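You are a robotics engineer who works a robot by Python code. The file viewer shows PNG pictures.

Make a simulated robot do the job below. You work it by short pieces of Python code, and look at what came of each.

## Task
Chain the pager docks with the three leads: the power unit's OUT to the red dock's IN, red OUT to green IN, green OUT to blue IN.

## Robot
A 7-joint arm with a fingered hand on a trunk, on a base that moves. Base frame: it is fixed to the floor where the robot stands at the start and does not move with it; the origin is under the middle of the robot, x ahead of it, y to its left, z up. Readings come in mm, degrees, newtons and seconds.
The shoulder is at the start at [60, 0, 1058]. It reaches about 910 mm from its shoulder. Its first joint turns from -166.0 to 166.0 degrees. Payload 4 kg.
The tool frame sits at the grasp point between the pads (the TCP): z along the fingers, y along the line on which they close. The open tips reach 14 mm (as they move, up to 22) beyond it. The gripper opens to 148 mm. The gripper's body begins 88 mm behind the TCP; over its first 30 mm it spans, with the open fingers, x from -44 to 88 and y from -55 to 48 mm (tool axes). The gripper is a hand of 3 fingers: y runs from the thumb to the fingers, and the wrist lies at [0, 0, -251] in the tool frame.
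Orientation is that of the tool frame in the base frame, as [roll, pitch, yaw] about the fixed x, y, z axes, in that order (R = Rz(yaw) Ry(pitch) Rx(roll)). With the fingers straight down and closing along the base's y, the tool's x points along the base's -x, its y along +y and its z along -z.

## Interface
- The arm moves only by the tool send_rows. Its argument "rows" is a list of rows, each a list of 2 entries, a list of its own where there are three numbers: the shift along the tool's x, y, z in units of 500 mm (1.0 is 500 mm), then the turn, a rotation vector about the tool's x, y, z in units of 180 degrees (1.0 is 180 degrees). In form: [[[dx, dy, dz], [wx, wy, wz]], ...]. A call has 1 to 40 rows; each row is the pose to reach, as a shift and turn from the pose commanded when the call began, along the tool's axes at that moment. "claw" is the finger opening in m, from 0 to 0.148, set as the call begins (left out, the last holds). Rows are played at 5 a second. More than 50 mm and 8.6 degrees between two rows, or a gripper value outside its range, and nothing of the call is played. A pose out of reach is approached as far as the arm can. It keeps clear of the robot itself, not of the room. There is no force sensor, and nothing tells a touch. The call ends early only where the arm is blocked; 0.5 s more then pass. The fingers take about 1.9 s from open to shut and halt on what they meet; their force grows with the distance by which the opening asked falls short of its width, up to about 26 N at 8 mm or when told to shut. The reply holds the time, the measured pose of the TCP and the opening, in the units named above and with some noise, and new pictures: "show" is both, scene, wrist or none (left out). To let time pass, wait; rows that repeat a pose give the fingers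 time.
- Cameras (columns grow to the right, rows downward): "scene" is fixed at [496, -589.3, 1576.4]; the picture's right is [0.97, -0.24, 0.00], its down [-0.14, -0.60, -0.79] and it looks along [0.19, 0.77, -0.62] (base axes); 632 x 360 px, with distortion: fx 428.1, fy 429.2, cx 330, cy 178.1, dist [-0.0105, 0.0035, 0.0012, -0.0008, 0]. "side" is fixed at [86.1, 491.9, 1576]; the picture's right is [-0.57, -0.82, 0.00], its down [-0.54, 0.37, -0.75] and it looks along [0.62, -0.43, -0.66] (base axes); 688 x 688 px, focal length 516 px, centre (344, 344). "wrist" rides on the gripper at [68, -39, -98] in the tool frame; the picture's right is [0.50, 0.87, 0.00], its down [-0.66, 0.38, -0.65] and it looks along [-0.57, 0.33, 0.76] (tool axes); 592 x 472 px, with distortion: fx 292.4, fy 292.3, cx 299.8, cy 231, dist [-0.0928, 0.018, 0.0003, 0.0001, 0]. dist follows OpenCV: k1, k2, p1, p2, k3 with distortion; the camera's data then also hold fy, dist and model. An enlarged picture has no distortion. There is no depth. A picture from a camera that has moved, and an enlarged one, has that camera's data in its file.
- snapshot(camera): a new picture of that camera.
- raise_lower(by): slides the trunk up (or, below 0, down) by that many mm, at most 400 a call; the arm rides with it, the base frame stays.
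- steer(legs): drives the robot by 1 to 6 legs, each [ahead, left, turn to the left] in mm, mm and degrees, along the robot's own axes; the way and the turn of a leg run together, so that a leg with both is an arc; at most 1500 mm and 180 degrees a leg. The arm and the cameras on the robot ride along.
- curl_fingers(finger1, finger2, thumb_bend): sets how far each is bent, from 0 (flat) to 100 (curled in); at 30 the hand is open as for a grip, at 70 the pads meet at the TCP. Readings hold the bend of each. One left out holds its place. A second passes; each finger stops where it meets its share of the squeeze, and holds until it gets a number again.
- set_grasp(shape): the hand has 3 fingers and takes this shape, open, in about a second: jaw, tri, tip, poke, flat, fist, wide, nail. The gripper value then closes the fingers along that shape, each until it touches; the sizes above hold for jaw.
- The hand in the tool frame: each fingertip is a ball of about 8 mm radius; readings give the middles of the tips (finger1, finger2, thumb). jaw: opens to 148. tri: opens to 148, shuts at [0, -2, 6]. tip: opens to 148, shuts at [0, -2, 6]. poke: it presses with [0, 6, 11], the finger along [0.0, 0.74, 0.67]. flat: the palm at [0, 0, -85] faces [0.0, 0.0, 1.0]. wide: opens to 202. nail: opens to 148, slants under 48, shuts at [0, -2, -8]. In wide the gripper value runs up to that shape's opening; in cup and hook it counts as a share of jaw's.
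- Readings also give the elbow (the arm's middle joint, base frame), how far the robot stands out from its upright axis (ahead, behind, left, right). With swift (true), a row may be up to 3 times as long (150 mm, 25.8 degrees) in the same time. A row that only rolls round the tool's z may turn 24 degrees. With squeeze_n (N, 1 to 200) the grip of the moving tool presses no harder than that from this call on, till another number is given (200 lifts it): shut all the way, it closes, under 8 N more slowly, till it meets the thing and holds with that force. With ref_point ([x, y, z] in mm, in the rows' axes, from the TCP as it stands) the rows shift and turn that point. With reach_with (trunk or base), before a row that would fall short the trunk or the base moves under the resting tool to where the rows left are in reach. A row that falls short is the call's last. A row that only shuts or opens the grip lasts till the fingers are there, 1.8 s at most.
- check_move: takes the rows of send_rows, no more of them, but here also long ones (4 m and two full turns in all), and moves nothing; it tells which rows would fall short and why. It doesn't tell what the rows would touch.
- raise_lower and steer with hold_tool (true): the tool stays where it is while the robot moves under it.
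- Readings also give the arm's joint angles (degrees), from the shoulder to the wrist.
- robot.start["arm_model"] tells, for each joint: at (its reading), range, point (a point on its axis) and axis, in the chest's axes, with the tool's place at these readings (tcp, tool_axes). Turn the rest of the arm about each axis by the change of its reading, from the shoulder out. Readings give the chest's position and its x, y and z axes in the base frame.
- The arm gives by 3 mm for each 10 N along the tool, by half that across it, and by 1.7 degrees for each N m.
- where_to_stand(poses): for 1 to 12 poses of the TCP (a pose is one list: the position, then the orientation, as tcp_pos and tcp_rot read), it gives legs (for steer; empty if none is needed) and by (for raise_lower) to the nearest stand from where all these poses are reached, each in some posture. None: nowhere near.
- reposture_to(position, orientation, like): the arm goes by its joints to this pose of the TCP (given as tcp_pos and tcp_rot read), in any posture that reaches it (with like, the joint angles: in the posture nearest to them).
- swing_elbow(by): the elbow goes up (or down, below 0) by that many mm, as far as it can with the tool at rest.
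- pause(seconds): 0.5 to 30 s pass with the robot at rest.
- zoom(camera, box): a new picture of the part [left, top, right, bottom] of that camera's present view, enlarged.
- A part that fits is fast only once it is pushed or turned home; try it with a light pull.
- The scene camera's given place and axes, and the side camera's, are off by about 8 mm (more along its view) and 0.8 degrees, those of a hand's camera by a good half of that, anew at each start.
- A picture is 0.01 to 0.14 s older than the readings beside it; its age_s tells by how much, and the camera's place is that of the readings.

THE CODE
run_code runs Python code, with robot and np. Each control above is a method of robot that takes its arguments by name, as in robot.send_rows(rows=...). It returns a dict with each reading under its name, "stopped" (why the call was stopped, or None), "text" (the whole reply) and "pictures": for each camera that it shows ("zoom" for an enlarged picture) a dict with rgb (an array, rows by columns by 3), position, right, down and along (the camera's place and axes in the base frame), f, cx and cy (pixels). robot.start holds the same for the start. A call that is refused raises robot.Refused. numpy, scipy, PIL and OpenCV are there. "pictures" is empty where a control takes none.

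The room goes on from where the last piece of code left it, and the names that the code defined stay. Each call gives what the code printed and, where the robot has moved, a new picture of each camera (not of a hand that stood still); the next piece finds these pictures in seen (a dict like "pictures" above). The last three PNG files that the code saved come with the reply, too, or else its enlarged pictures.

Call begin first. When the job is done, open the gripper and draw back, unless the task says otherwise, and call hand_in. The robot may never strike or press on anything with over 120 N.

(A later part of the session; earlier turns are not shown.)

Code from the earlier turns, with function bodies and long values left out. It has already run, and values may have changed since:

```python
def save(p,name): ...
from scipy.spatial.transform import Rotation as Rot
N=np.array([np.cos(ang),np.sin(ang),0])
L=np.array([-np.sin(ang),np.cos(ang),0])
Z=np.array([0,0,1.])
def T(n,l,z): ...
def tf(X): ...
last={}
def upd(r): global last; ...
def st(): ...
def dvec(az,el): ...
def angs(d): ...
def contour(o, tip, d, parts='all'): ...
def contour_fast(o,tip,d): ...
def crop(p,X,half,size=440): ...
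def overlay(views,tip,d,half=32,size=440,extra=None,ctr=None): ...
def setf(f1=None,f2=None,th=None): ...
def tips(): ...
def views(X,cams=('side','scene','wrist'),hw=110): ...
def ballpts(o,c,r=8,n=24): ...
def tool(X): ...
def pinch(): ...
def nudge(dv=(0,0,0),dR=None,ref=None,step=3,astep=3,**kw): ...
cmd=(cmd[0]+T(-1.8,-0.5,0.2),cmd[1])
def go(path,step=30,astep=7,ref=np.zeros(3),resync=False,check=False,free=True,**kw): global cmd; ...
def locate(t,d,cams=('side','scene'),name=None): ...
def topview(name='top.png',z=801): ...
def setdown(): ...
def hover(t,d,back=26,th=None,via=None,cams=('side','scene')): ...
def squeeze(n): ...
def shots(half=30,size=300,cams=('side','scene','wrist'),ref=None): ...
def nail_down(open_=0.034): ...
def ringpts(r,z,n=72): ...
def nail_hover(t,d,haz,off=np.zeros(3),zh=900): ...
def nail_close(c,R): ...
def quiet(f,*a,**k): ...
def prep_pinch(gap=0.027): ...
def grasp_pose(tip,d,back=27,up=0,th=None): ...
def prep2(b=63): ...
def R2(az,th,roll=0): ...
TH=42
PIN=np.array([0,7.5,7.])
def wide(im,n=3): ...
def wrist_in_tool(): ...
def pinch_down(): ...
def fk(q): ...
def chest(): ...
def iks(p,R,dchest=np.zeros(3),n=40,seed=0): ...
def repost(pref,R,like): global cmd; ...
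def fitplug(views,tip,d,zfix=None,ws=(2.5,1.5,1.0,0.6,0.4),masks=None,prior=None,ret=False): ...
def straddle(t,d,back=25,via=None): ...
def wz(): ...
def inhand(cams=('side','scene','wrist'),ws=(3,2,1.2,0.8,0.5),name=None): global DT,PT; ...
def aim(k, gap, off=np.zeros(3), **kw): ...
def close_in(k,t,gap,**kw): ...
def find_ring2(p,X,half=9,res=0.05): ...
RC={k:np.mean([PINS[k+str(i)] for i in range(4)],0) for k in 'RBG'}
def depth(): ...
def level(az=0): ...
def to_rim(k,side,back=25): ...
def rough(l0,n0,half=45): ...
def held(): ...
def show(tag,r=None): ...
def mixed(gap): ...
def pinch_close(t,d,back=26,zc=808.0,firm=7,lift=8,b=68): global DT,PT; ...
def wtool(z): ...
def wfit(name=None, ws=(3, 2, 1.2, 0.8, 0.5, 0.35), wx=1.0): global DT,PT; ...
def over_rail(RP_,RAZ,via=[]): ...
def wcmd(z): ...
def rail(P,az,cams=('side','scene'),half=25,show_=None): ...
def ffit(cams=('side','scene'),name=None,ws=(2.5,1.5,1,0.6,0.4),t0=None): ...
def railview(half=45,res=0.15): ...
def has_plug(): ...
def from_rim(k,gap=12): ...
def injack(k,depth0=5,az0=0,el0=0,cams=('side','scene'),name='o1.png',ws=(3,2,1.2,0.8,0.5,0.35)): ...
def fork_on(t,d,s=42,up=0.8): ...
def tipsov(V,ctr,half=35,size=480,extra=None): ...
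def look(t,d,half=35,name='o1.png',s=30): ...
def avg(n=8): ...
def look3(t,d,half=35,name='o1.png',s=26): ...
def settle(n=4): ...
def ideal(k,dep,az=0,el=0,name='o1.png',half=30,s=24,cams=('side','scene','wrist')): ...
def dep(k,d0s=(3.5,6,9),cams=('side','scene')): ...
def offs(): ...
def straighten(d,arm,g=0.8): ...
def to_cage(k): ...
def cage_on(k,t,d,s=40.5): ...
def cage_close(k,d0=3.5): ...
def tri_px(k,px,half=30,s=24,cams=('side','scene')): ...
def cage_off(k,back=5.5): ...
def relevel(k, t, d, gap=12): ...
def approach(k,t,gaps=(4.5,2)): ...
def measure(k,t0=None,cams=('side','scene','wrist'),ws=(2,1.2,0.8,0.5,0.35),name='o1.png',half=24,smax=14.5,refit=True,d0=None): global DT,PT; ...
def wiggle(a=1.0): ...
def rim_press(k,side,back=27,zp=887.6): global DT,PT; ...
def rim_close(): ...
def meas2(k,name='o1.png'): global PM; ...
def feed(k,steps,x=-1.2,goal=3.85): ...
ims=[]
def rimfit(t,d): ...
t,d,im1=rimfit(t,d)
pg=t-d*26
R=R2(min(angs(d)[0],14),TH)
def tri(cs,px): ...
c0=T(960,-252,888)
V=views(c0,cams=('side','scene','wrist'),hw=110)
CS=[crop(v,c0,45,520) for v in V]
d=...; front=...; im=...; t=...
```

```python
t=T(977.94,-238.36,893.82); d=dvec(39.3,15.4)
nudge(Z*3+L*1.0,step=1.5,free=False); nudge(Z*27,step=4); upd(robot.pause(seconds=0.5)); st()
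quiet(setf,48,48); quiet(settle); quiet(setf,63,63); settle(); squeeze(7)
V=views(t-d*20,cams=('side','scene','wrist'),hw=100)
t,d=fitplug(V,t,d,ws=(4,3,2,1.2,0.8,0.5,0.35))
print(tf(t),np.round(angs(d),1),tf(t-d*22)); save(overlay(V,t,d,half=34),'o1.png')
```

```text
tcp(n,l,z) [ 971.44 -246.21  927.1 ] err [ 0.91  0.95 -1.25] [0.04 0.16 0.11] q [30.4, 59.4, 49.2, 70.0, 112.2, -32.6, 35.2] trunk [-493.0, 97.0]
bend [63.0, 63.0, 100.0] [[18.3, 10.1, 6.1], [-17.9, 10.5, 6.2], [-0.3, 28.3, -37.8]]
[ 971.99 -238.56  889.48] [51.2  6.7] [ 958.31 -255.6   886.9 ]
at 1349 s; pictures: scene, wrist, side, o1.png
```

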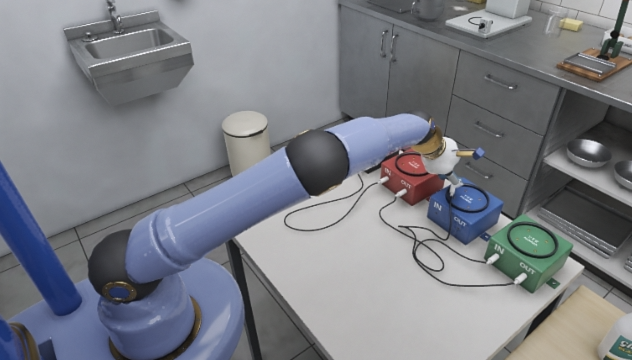

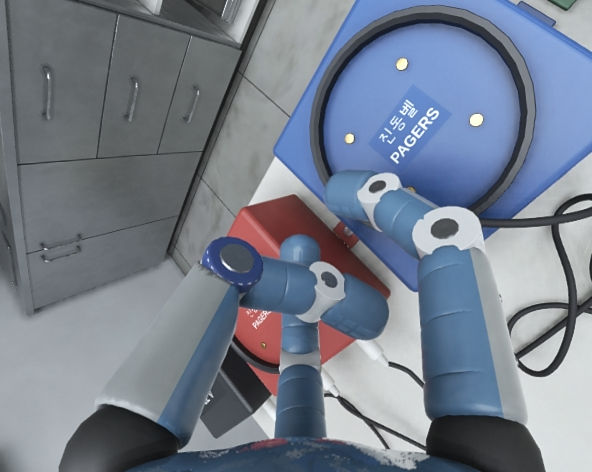

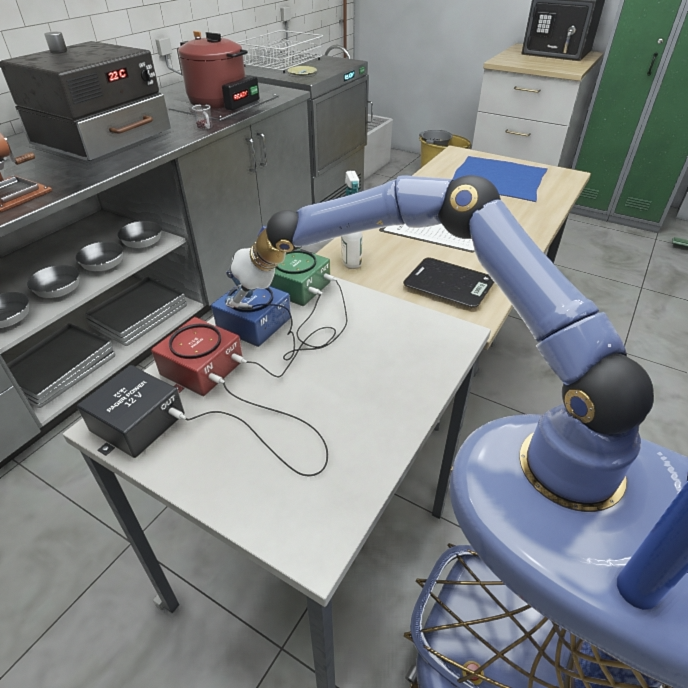

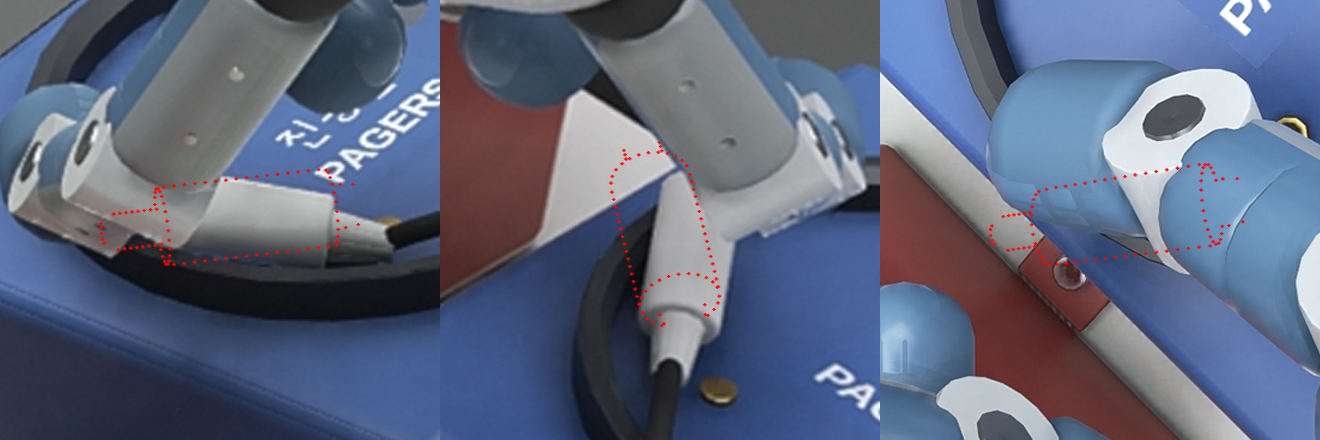

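```python
nudge(Z*70-N*10,step=12); upd(robot.pause(seconds=0.5)); st()
c0=T(960,-260,882)
V=views(c0,cams=('side','scene','wrist'),hw=130)
CS=[crop(v,c0,50,520) for v in V]
save(np.hstack([c['rgb'] for c in CS]),'o1.png')
```

```text
tcp(n,l,z) [ 961.06 -247.17  996.9 ] err [ 0.39 -0.01 -1.11] [0.03 0.11 0.08] q [32.9, 54.2, 54.7, 69.4, 117.4, -39.2, 30.3] trunk [-493.0, 97.0]
at 1352 s; pictures: scene, wrist, side, o1.png
```

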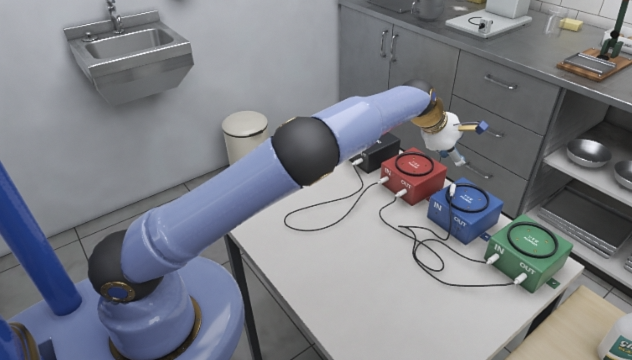

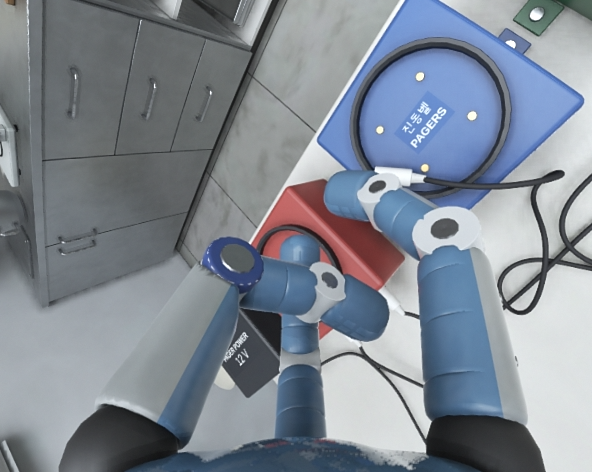

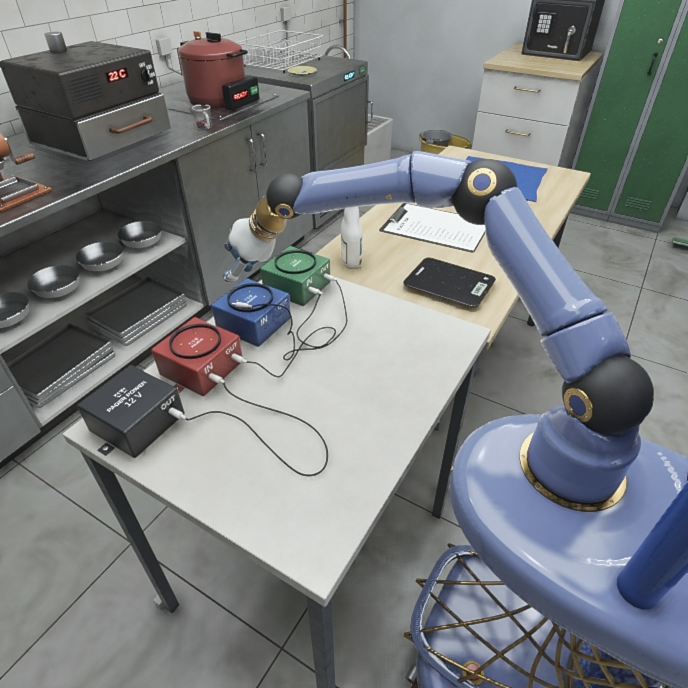

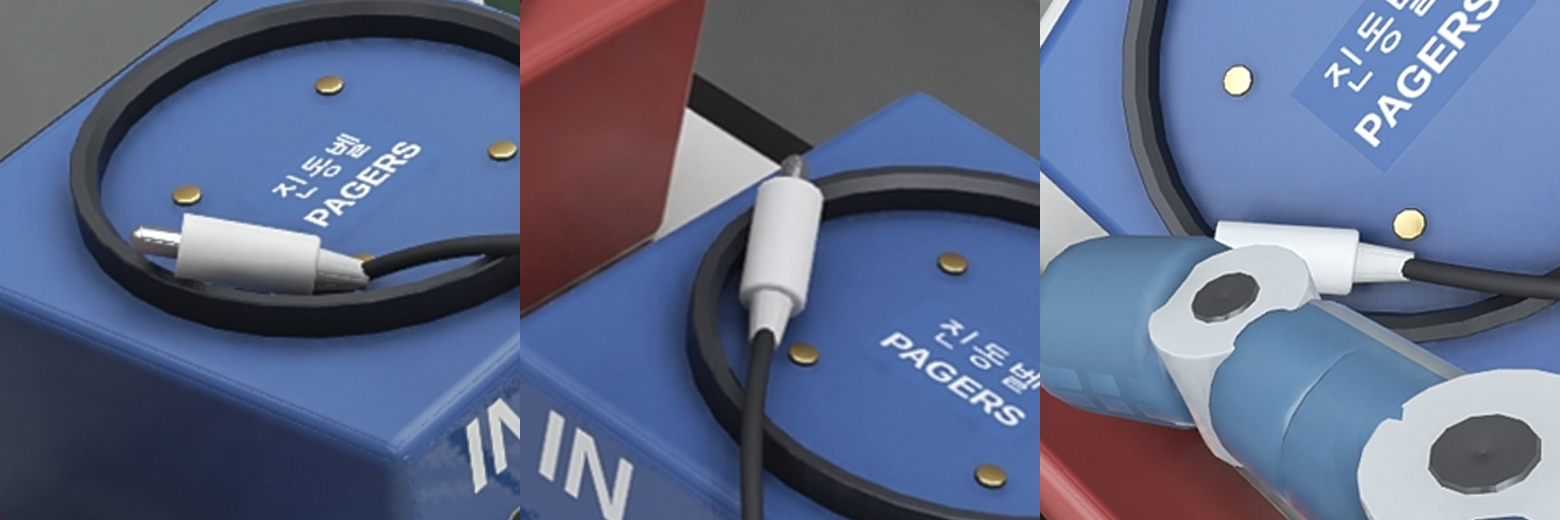

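```python
a,m=tri(CS[:2],[(132,238),(795-520,162)]); b,m2=tri(CS[:2],[(366,273),(765-520,338)])
print(tf(a),m,tf(b),m2,np.linalg.norm(a-b))
d=(a-b)/np.linalg.norm(a-b)
t,d=fitplug(V[:2],a,d,ws=(2,1.2,0.8,0.5,0.35))
print(tf(t),np.round(angs(d),1))
for s in (10,15,20,25,30,34.5,44):
    x=t-d*s; print(s,tf(x),'radius %.1f'%np.linalg.norm((x-RC['B'])[:2]))
save(overlay(V,t,d,half=34),'o1.png'); print(tf(RC['B']),PIN)
```

```text
[ 979.08 -246.51  888.44] [0.17, 0.17] [ 943.49 -270.94  878.22] [0.06, 0.06] 44.361280937113136
[ 979.26 -246.45  888.6 ] [34.8 14.3]
10 [ 971.3  -251.98  886.12] radius 46.3
15 [ 967.32 -254.74  884.89] radius 43.7
20 [ 963.34 -257.51  883.65] radius 41.6
25 [ 959.36 -260.27  882.42] radius 39.9
30 [ 955.38 -263.04  881.18] radius 38.7
34.5 [ 951.8  -265.52  880.07] radius 38.1
44 [ 944.24 -270.77  877.72] radius 38.6
[ 971.3  -298.3   874.73] [0.  7.5 7. ]
at 1352 s; pictures: o1.png
```

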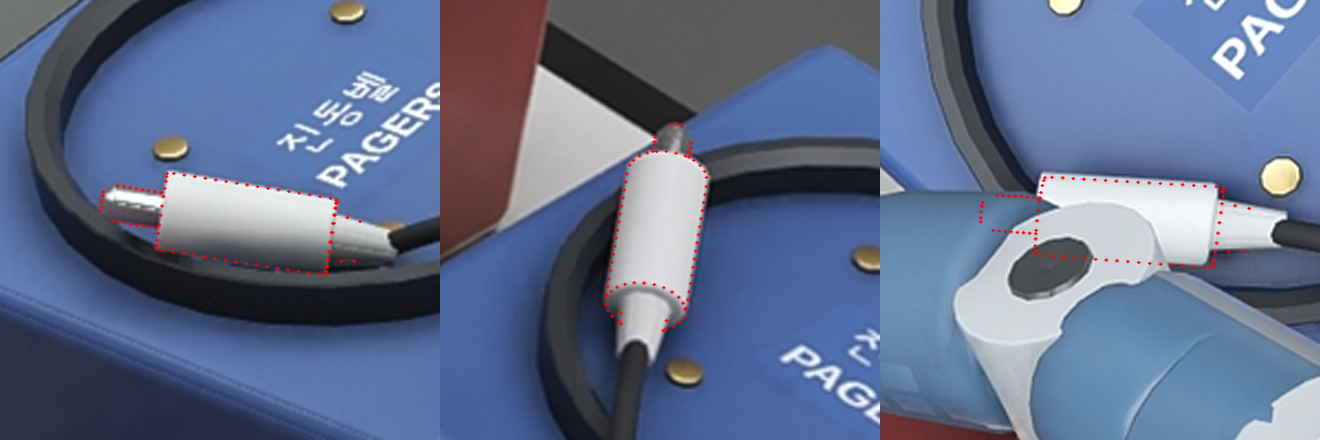

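```python
tC,dC=t.copy(),d.copy()
h=dvec(34.8,0)
Rg=Rot.from_rotvec(h*np.radians(3.5)).as_matrix()@R2(34.8,38)
print('left tip minus right tip',tf(Rg@np.array([-23.,0,0])))
pg=tC-dC*17.5; pg[2]=887.3
path=[(pg+Z*70-h*10,Rg),(pg+Z*30,Rg),(pg+Z*12,Rg)]
s=go(path,ref=PIN,check=True); print(s)
if 'every row' in s:
    go(path[:2],ref=PIN,step=12,astep=5,squeeze_n=5); go(path[2:],ref=PIN,step=5); upd(robot.pause(seconds=0.5)); st()
    V=views(tC-dC*18,cams=('side','scene','wrist'),hw=100)
    im=overlay(V,tC,dC,half=34)
    t2,d2=fitplug([V[2]],tC,dC,ws=(3,2,1.2,0.8,0.5,0.35),prior=lambda t,d:np.concatenate([[(t[2]-tC[2])*3],(d-dC)*30]))
    print(tf(t2),angs(d2),tf(t2-tC)); save(im,'o1.png')
```

```text
left tip minus right tip [-13.1   18.85   1.4 ]
every row is in reach
fingertips at the last pose, as now bent (base frame): [[1000.0, 148.0, 897.0], [969.0, 166.0, 899.0], [965.0, 121.0, 922.0]]
tcp(n,l,z) [ 967.55 -254.22  908.2 ] err [ 0.43  1.15 -0.86] [-0.15 -0.02 -0.07] q [35.5, 79.8, 76.3, 44.6, 129.9, -56.6, -34.0] trunk [-493.0, 97.0]
[ 980.8  -245.75  886.6 ] (np.float64(33.59101592382913), np.float64(14.944752597829515)) [ 1.54  0.7  -1.99]
at 1356 s; pictures: scene, wrist, side, o1.png
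```

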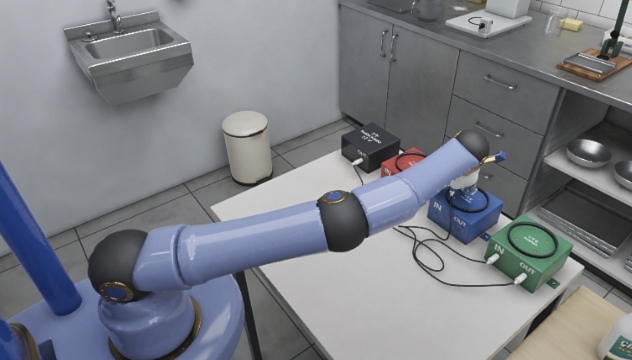

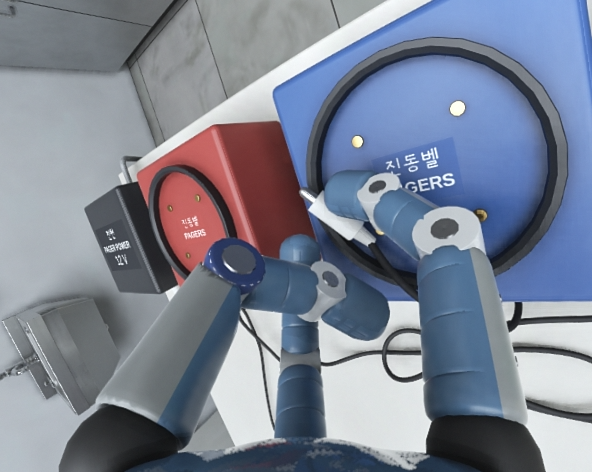

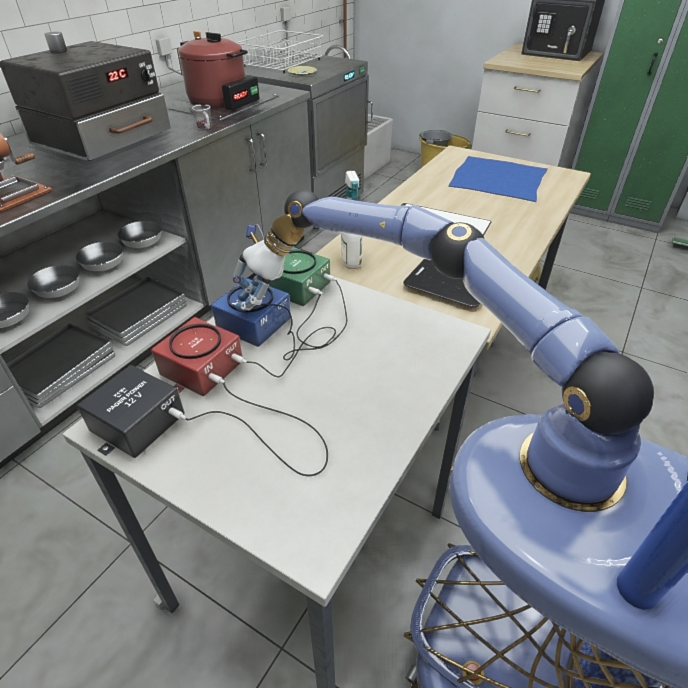

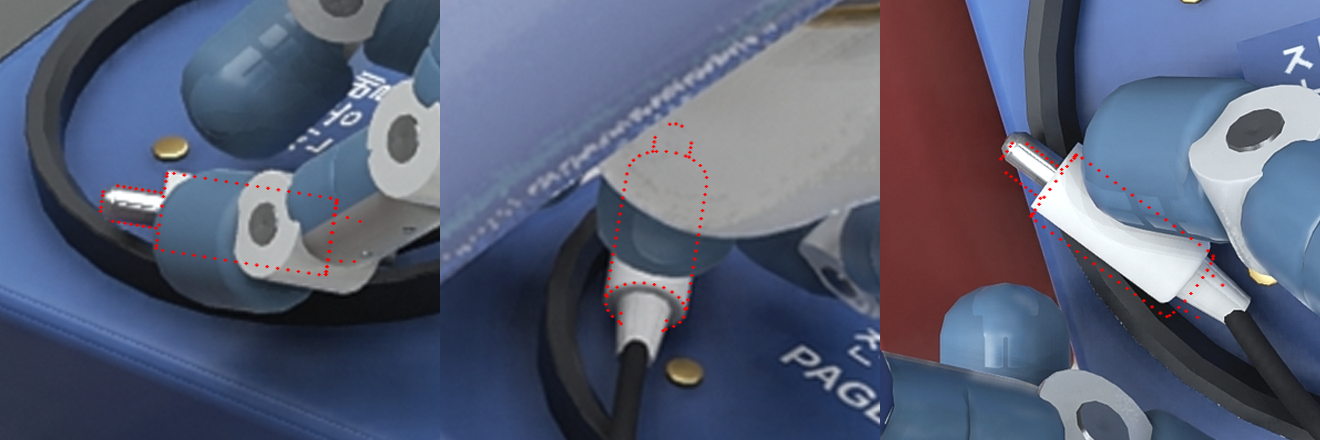

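```python
go([(pg+Z*4,Rg)],ref=PIN,step=3,free=False); go([(pg,Rg)],ref=PIN,step=1.5,free=False); upd(robot.pause(seconds=0.5)); st()
setf(66,66); setf(68,68); st()
PT=(tC-cmd[0])@cmd[1]; DT=dC@cmd[1]
a=wfit(); depth()
nudge(Z*5,step=2,free=False); squeeze(7); setf(68,68); st()
b=wfit(); depth(); save(np.hstack([a,b]),'o1.png')
```

```text
tcp(n,l,z) [ 967.38 -256.33  897.4 ] err [ 0.38 -0.61 -0.01] [-0.22 -0.03 -0.09] q [35.8, 80.9, 76.1, 44.7, 129.6, -55.7, -34.5] trunk [-493.0, 97.0]
bend [66.0, 64.0, 99.0] tips [[12.6, 8.4, 6.6], [-15.9, 9.6, 7.0], [0.4, 28.4, -38.9]]
bend [67.0, 65.0, 100.0] tips [[11.1, 5.7, 5.6], [-13.4, 6.5, 7.6], [0.4, 28.4, -38.9]]
tcp(n,l,z) [ 966.13 -257.41  897.4 ] err [-0.87 -1.69 -0.01] [-0.22 -0.03 -0.09] q [35.8, 80.8, 76.2, 44.8, 129.6, -55.8, -34.4] trunk [-493.0, 97.0]
wrist fit: in tool [  9.83 -14.99  -1.19] [ 0.17 -0.98  0.02] az,el [20.  35.2]
pinch 22.5 mm behind the tip, -8.1 mm above the axis; tips apart 24.5
bend [67.0, 68.0, 100.0] tips [[11.4, 5.1, 6.1], [-11.0, 3.9, 6.2], [0.7, 27.7, -40.7]]
tcp(n,l,z) [ 967.5  -256.05  902.3 ] err [ 0.5  -0.33 -0.11] [-0.22 -0.03 -0.09] q [35.7, 80.4, 76.3, 44.6, 129.7, -56.1, -34.3] trunk [-493.0, 97.0]
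wrist fit: in tool [ 15.94 -17.34  -5.16] [ 0.26 -0.97  0.03] az,el [14.4 33.8]
pinch 24.8 mm behind the tip, -11.5 mm above the axis; tips apart 22.4
at 1364 s; pictures: scene, wrist, side, o1.png
```

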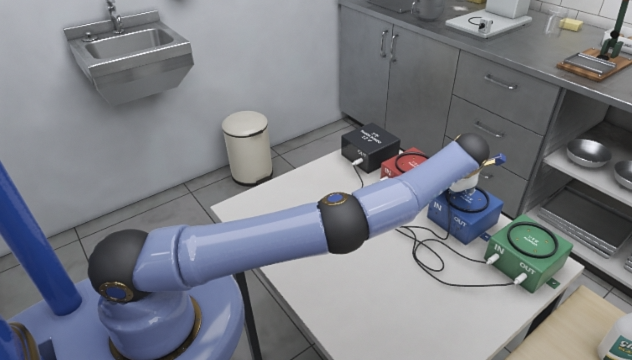

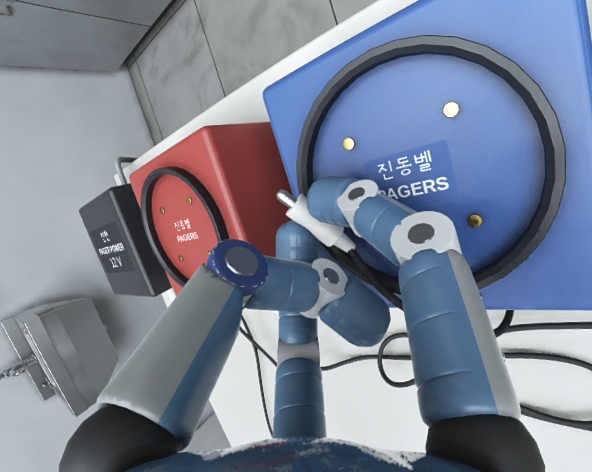

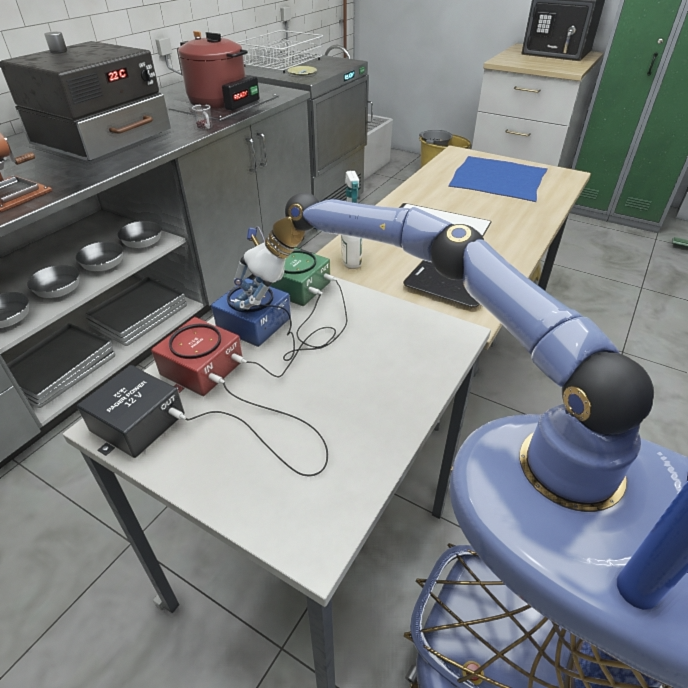

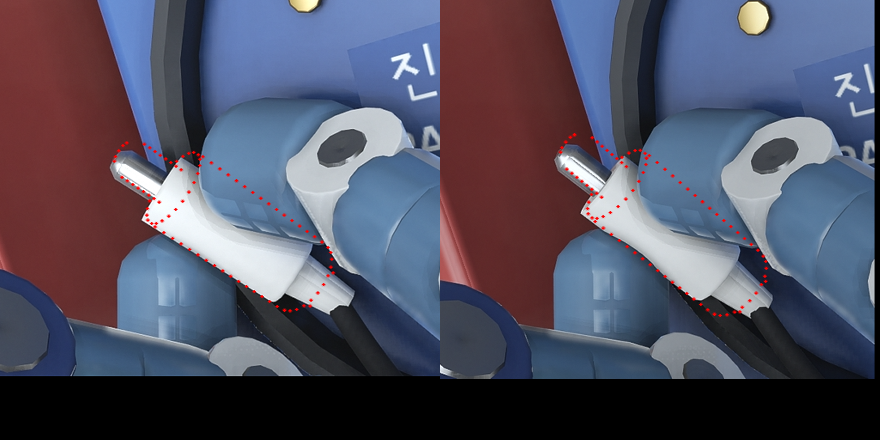

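```python
V=views(tC-dC*18+Z*4,cams=('side','scene','wrist'),hw=100)
CS=[crop(v,tC-dC*20+Z*4,34,440) for v in V]
t,d=fitplug([V[0],V[2]],tC+Z*4,dC,ws=(2,1.2,0.8,0.5,0.35),masks=[lambda P,K:((P[0]-P)@dC<10),None],prior=lambda t,d:np.concatenate([(t-tC-Z*4)*0.5,(d-dC)*10]))
print(tf(t),np.round(angs(d),1),tf(t-tC))
PT=(t-cmd[0])@cmd[1]; DT=d@cmd[1]; print(PT,DT); depth()
save(np.vstack([np.hstack([c['rgb'] for c in CS]),overlay(V,t,d,half=34)]),'o1.png')
```

```text
[ 981.22 -246.71  892.19] [30.8 14.6] [ 1.97 -0.26  3.59]
[ 1.34 -7.   18.37] [ 0.05 -0.92  0.39]
pinch 15.4 mm behind the tip, 6.7 mm above the axis; tips apart 22.4
at 1364 s; pictures: o1.png
```

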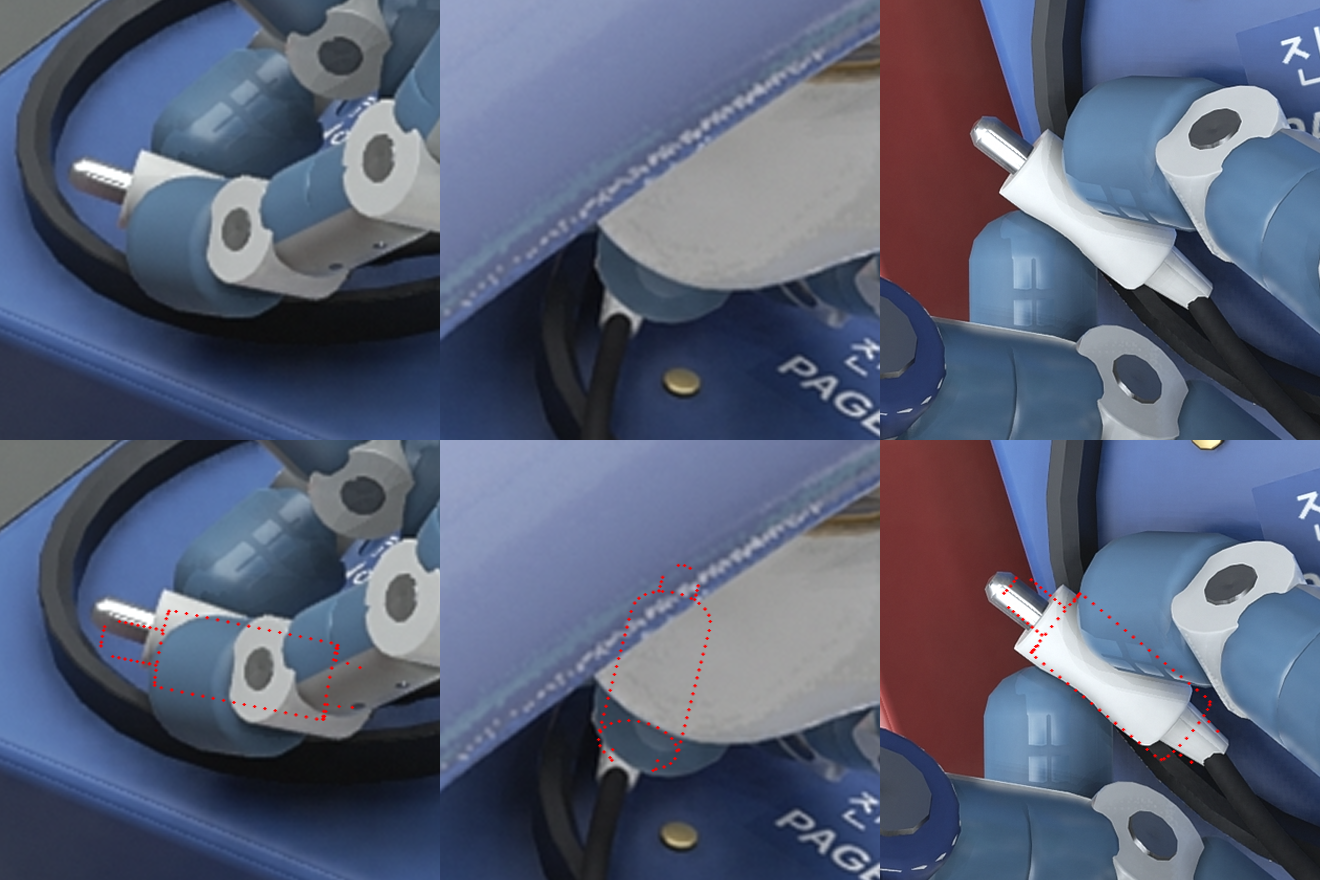

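```python
a,m=tri([CS[0],CS[2]],[(72,170),(96,122)]); b,m2=tri([CS[1],CS[2]],[(180,320),(323,302)])
print(tf(a),m,tf(b),m2,np.linalg.norm(a-b))
d0=(a-b)/np.linalg.norm(a-b); print(angs(d0))
t,d=fitplug([V[0],V[2]],a,d0,ws=(1.2,0.8,0.5,0.35),masks=[lambda P,K:((P[0]-P)@d0<10),None])
print(tf(t),np.round(angs(d),1),tf(t-tC))
PT=(t-cmd[0])@cmd[1]; DT=d@cmd[1]; print(PT,DT); depth()
save(overlay(V,t,d,half=34),'o1.png')
```

```text
[ 983.1  -247.33  896.33] [0.33, 0.33] [ 945.96 -266.31  881.34] [0.9, 0.9] 44.314568166568144
(np.float64(27.063303382000846), np.float64(19.77191197880821))
[ 983.08 -246.58  896.06] [29.9 19.5] [ 3.83 -0.13  7.46]
[  2.06 -10.68  16.26] [ 0.06 -0.95  0.31]
pinch 17.7 mm behind the tip, 4.9 mm above the axis; tips apart 22.4
at 1364 s; pictures: o1.png
```

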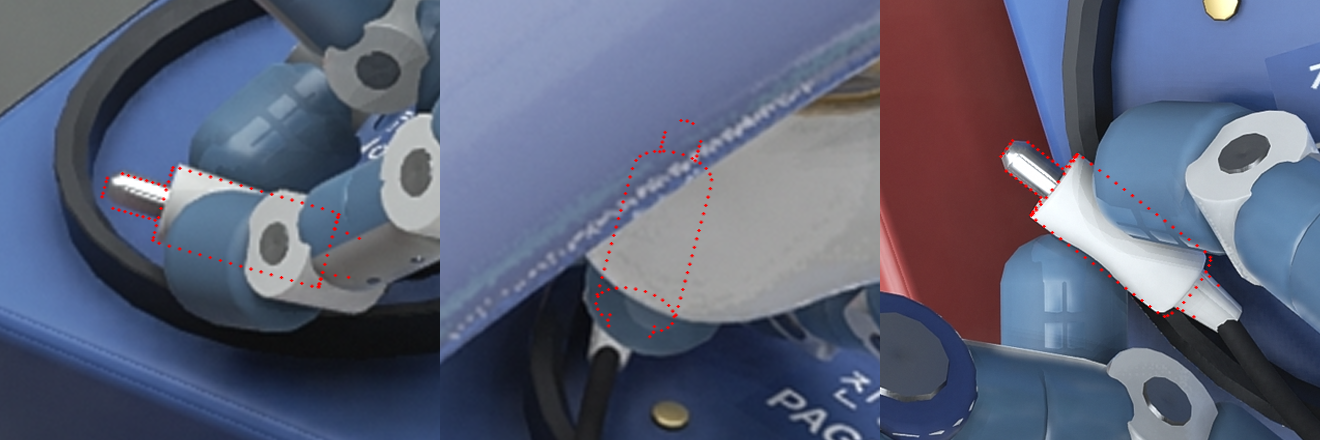

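```python
p=cmd[0]+cmd[1]@PIN
lr=tf(RC['B'])[1]-50.1
path=[(p+Z*11,cmd[1]),(T(980,-295,903),R2(20,33)),(T(990,lr-6,902),R2(3,31)),(T(981,lr,900),R2(4,31))]
s=go(path,ref=PIN,check=True); print(s)
if 'every row' in s:
    go(path,ref=PIN,step=5,astep=2); upd(robot.pause(seconds=0.5)); st(); print(last['bend'],last['fingertips'])
    t0=cmd[0]+cmd[1]@PT; d0=cmd[1]@DT; print(tf(t0),angs(d0))
    V=views(t0-d0*18,cams=('side','scene','wrist'),hw=100)
    CS=[crop(v,t0-d0*20,34,440) for v in V]
    save(np.vstack([np.hstack([c['rgb'] for c in CS]),overlay(V,t0,d0,half=34)]),'o1.png')
```

```text
every row is in reach
fingertips at the last pose, as now bent (base frame): [[1045.0, 71.0, 903.0], [1035.0, 91.0, 903.0], [1001.0, 61.0, 931.0]]
tcp(n,l,z) [ 983.26 -349.98  909.2 ] err [-0.4  -1.23 -0.47] [0.23 0.19 0.03] q [30.6, 75.6, 63.5, 36.2, 122.0, -56.0, -3.8] trunk [-493.0, 97.0]
[67.0, 68.0, 100.0] [[12.2, 6.1, 7.7], [-11.0, 3.9, 6.2], [0.7, 27.7, -40.7]]
[1001.28 -349.58  901.22] (np.float64(0.4137384942916963), np.float64(12.758919999578502))
at 1371 s; pictures: scene, wrist, side, o1.png
```

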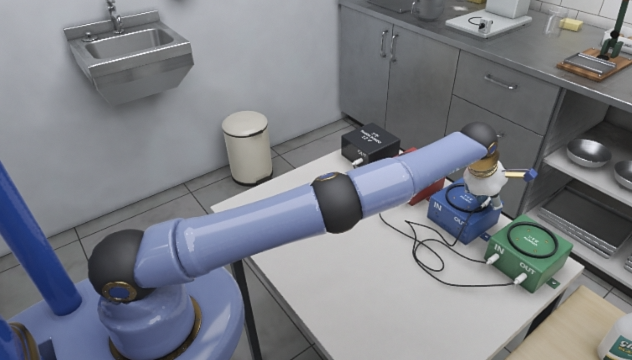

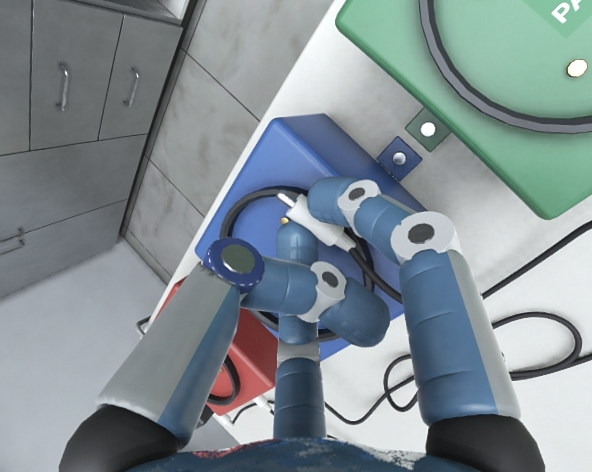

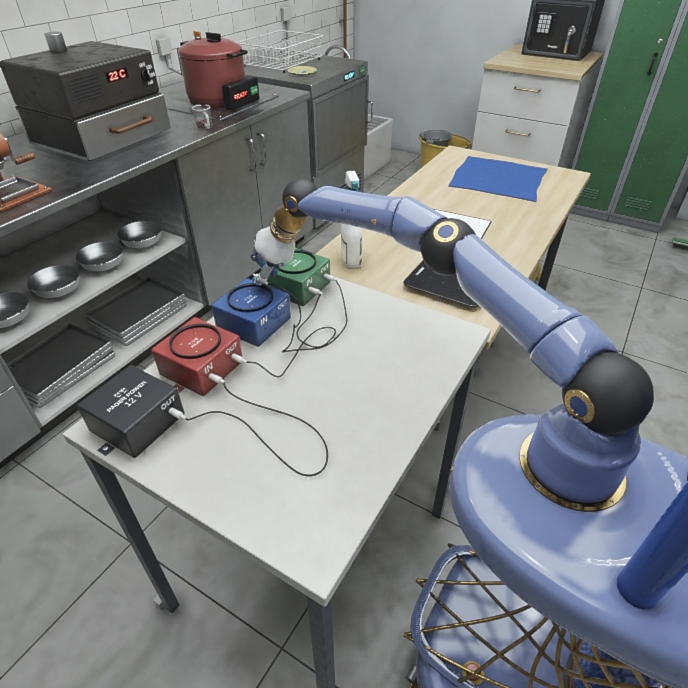

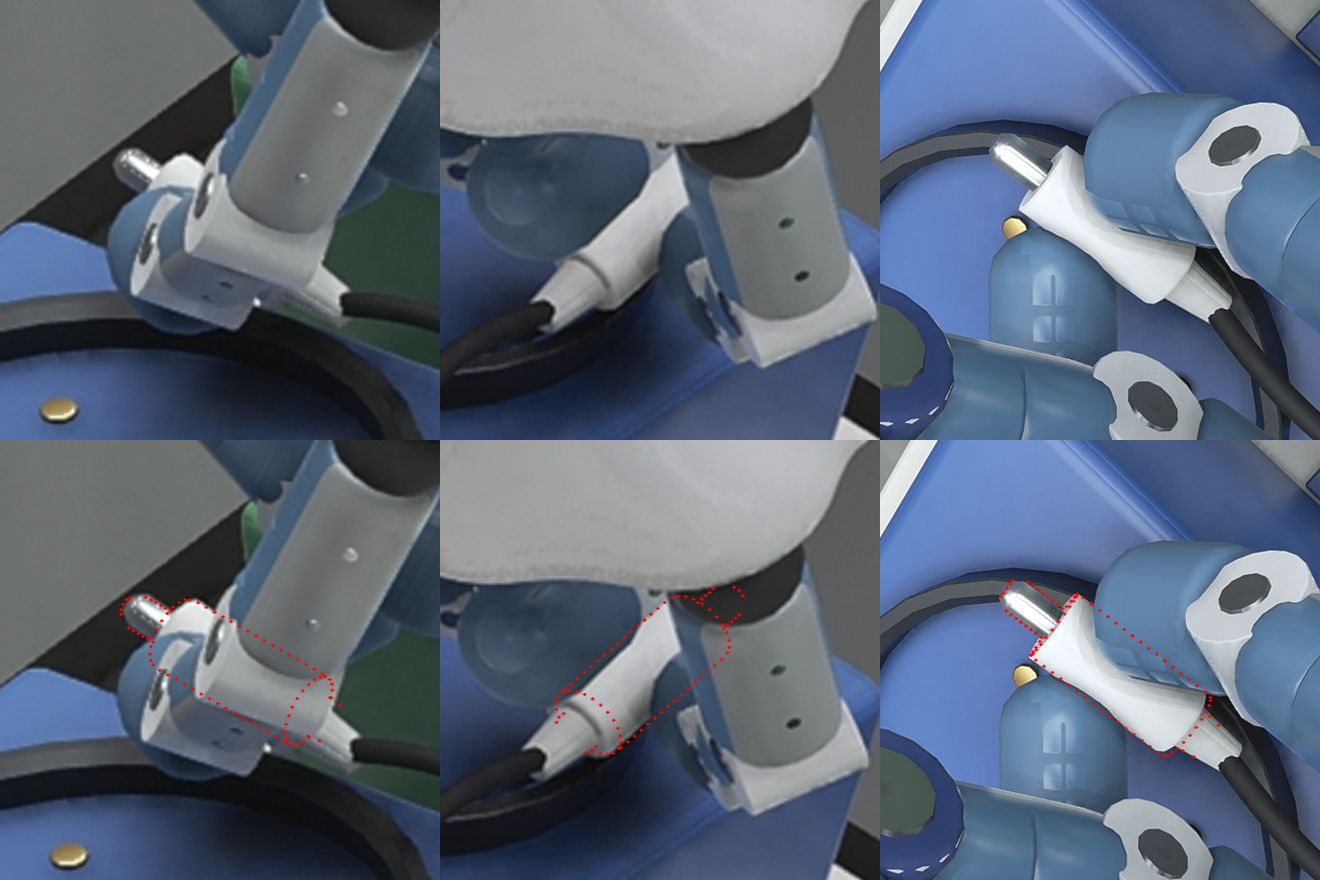

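```python
def fit3(t0,d0,ws=(1.5,1.0,0.7,0.5,0.35),side_s=10):
    V=views(t0-d0*18,cams=('side','scene','wrist'),hw=100)
    t,d=fitplug(V,t0,d0,ws=ws,masks=[lambda P,K:((P[0]-P)@d0<side_s),lambda P,K:((P[0]-P)@d0>20),None])
    print('fit',tf(t),np.round(angs(d),1),'22 back',tf(t-d*22)); return t,d,overlay(V,t,d,half=30)
t,d,im1=fit3(t0,d0)
PT=(t-cmd[0])@cmd[1]; DT=d@cmd[1]; depth()
x=tf(t-d*24)
if abs(x[1]-lr)<3 and abs(angs(d)[0])<5:
    nudge(L*(lr-x[1])+N*(998.5-tf(t)[0]),dR=Rot.from_rotvec(-Z*np.radians(angs(d)[0])).as_matrix(),step=1.5,astep=1.5,free=False)
    nudge(Z*(891.5-(cmd[0]+cmd[1]@PIN)[2]),step=1.5,free=False); upd(robot.pause(seconds=0.5)); st(); print(last['bend'],last['fingertips'])
    c=cmd[0]+cmd[1]@(PT-DT*17.7); d1=dvec(0,2)
    t,d,im2=fit3(c+d1*17.7+Z*0.5,d1,ws=(2.5,1.5,1.0,0.7,0.5,0.35))
    save(np.vstack([im1,im2]),'o1.png')
else: save(im1,'o1.png')
```

```text
fit [1001.47 -350.72  900.92] [-4.9 16.8] 22 back [ 980.49 -348.92  894.55]
pinch 17.7 mm behind the tip, 5.5 mm above the axis; tips apart 23.2
tcp(n,l,z) [ 981.02 -348.11  901.9 ] err [0.36 0.04 0.54] [-0.07  0.06  0.11] q [31.7, 76.9, 65.4, 36.2, 122.8, -56.2, -10.4] trunk [-493.0, 97.0]
[68.0, 66.0, 100.0] [[10.3, 6.9, 4.0], [-12.0, 7.6, 6.8], [-0.3, 28.3, -42.4]]
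fit [ 997.42 -346.51  890.18] [2.4 7.1] 22 back [ 975.6  -347.44  887.48]
at 1374 s; pictures: scene, wrist, side, o1.png
```

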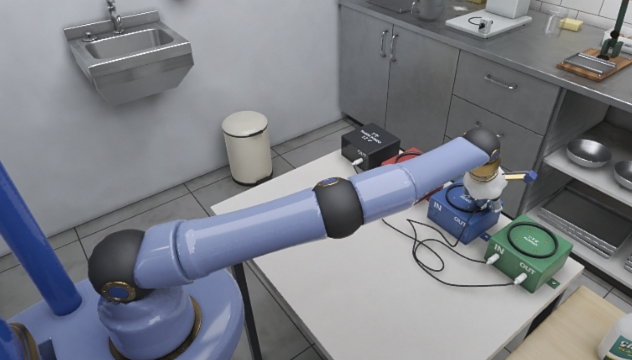

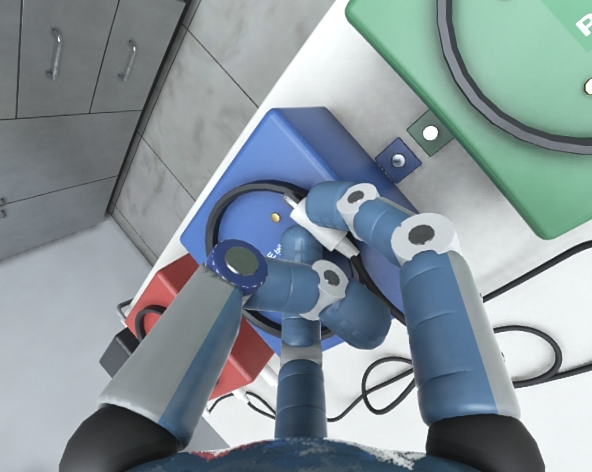

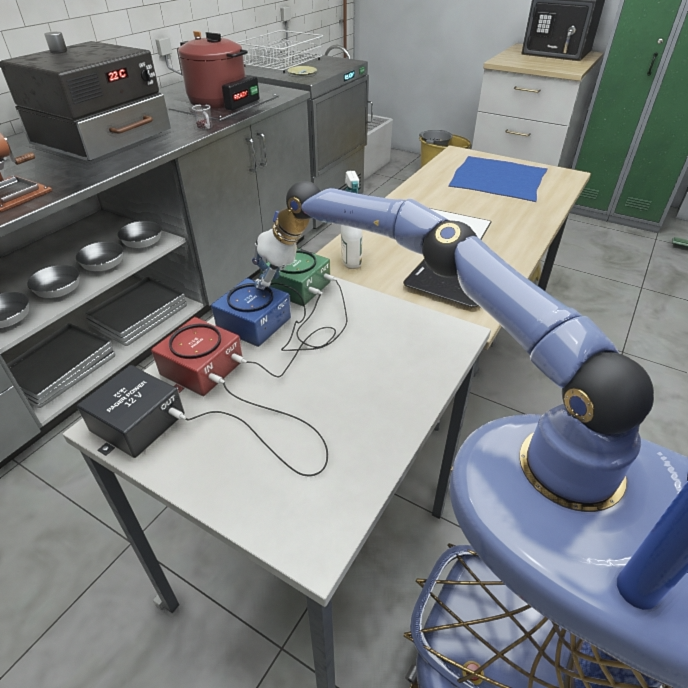

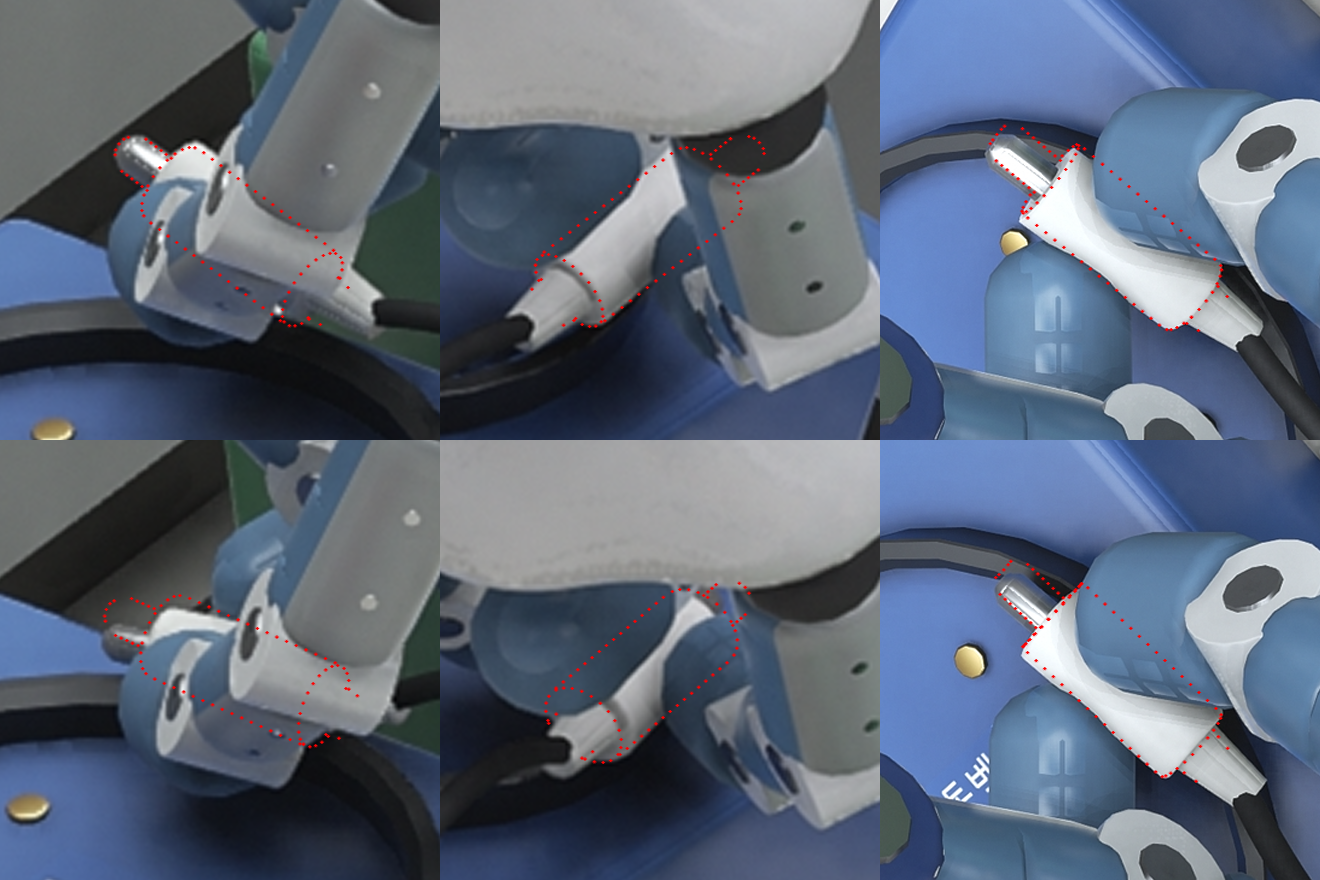

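```python
c0=T(977,-348.4,888)
V=views(c0,cams=('side','scene','wrist'),hw=100)
CS=[crop(v,c0,32,520) for v in V]
a_=np.linspace(0,2*np.pi,120)[:,None]
ims=[]
import cv2
def projc(c,X):
    v=X-c['position']; z=v@np.array(c['along']); return np.stack([c['cx']+c['f']*(v@np.array(c['right']))/z, c['cy']+c['f']*(v@np.array(c['down']))/z],-1)
ring=RC['B']*[1,1,0]+Z*881.5+50.1*(N*np.cos(a_)+L*np.sin(a_))
for c in CS:
    im=c['rgb'].copy()
    for u,v in projc(c,ring): cv2.circle(im,(int(u),int(v)),1,(0,255,0),-1)
    ims.append(im)
save(np.hstack(ims),'o1.png')
print([tf(cmd[0]+cmd[1]@np.array(x)) for x in last['fingertips'][:2]])
```

```text
[array([ 978.44, -358.92,  894.37]), array([ 975.82, -336.76,  891.63])]
at 1374 s; pictures: o1.png
```

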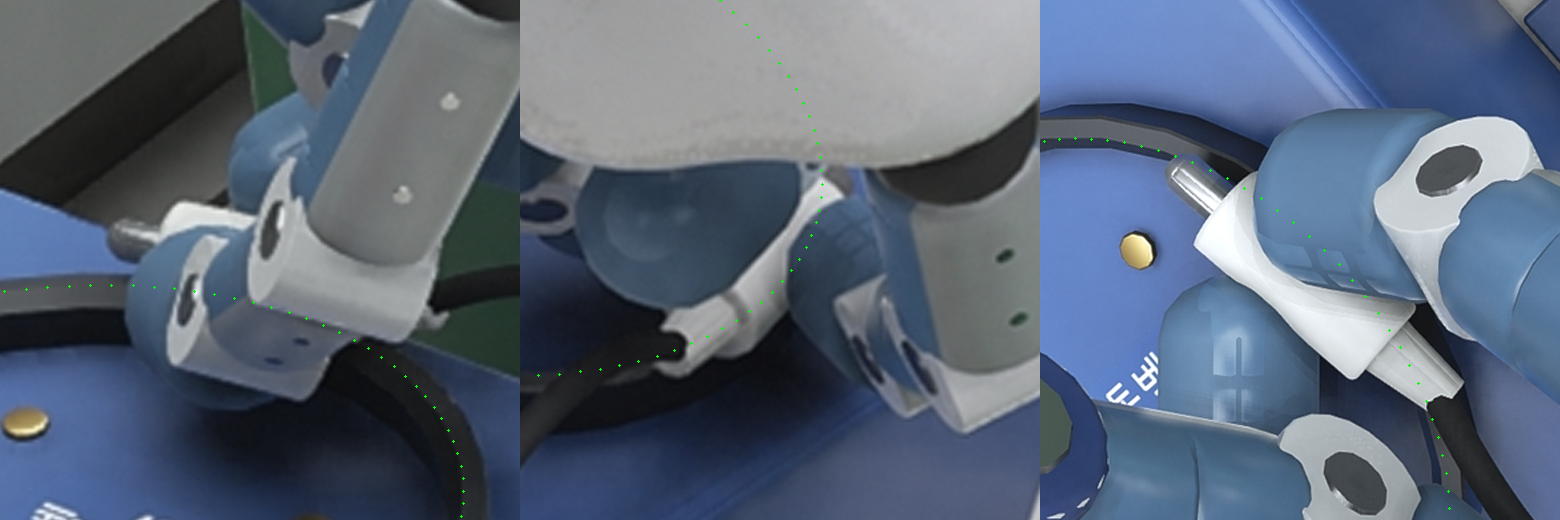

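```python
a,m=tri([CS[0],CS[2]],[(110,234),(1172-1040,164)]); b,m2=tri([CS[0],CS[1],CS[2]],[(440,305),(675-520,350),(1446-1040,398)])
b2,m3=tri([CS[0],CS[1]],[(440,305),(675-520,350)])
print(tf(a),m,tf(b),m2,tf(b2),m3,np.linalg.norm(a-b))
d0=(a-b)/np.linalg.norm(a-b); print(angs(d0)); 
for s in (10,17.7,22,34.5): x=a-d0*s; print(s,tf(x),'radius %.1f'%np.linalg.norm((x-RC['B'])[:2]))
save(overlay(V,a,d0,half=30),'o1.png')
```

```text
[ 996.66 -343.52  887.95] [0.07, 0.07] [ 952.36 -351.4   888.39] [0.69, 0.37, 0.46] [ 951.76 -351.38  888.76] [0.41, 0.41] 45.003783671664685
(np.float64(10.075639198441582), np.float64(-0.5647290060280862))
10 [ 986.82 -345.27  888.04] radius 49.5
17.7 [ 979.24 -346.62  888.12] radius 49.0
22 [ 975.   -347.37  888.16] radius 49.2
34.5 [ 962.7  -349.56  888.29] radius 52.0
at 1374 s; pictures: o1.png
```

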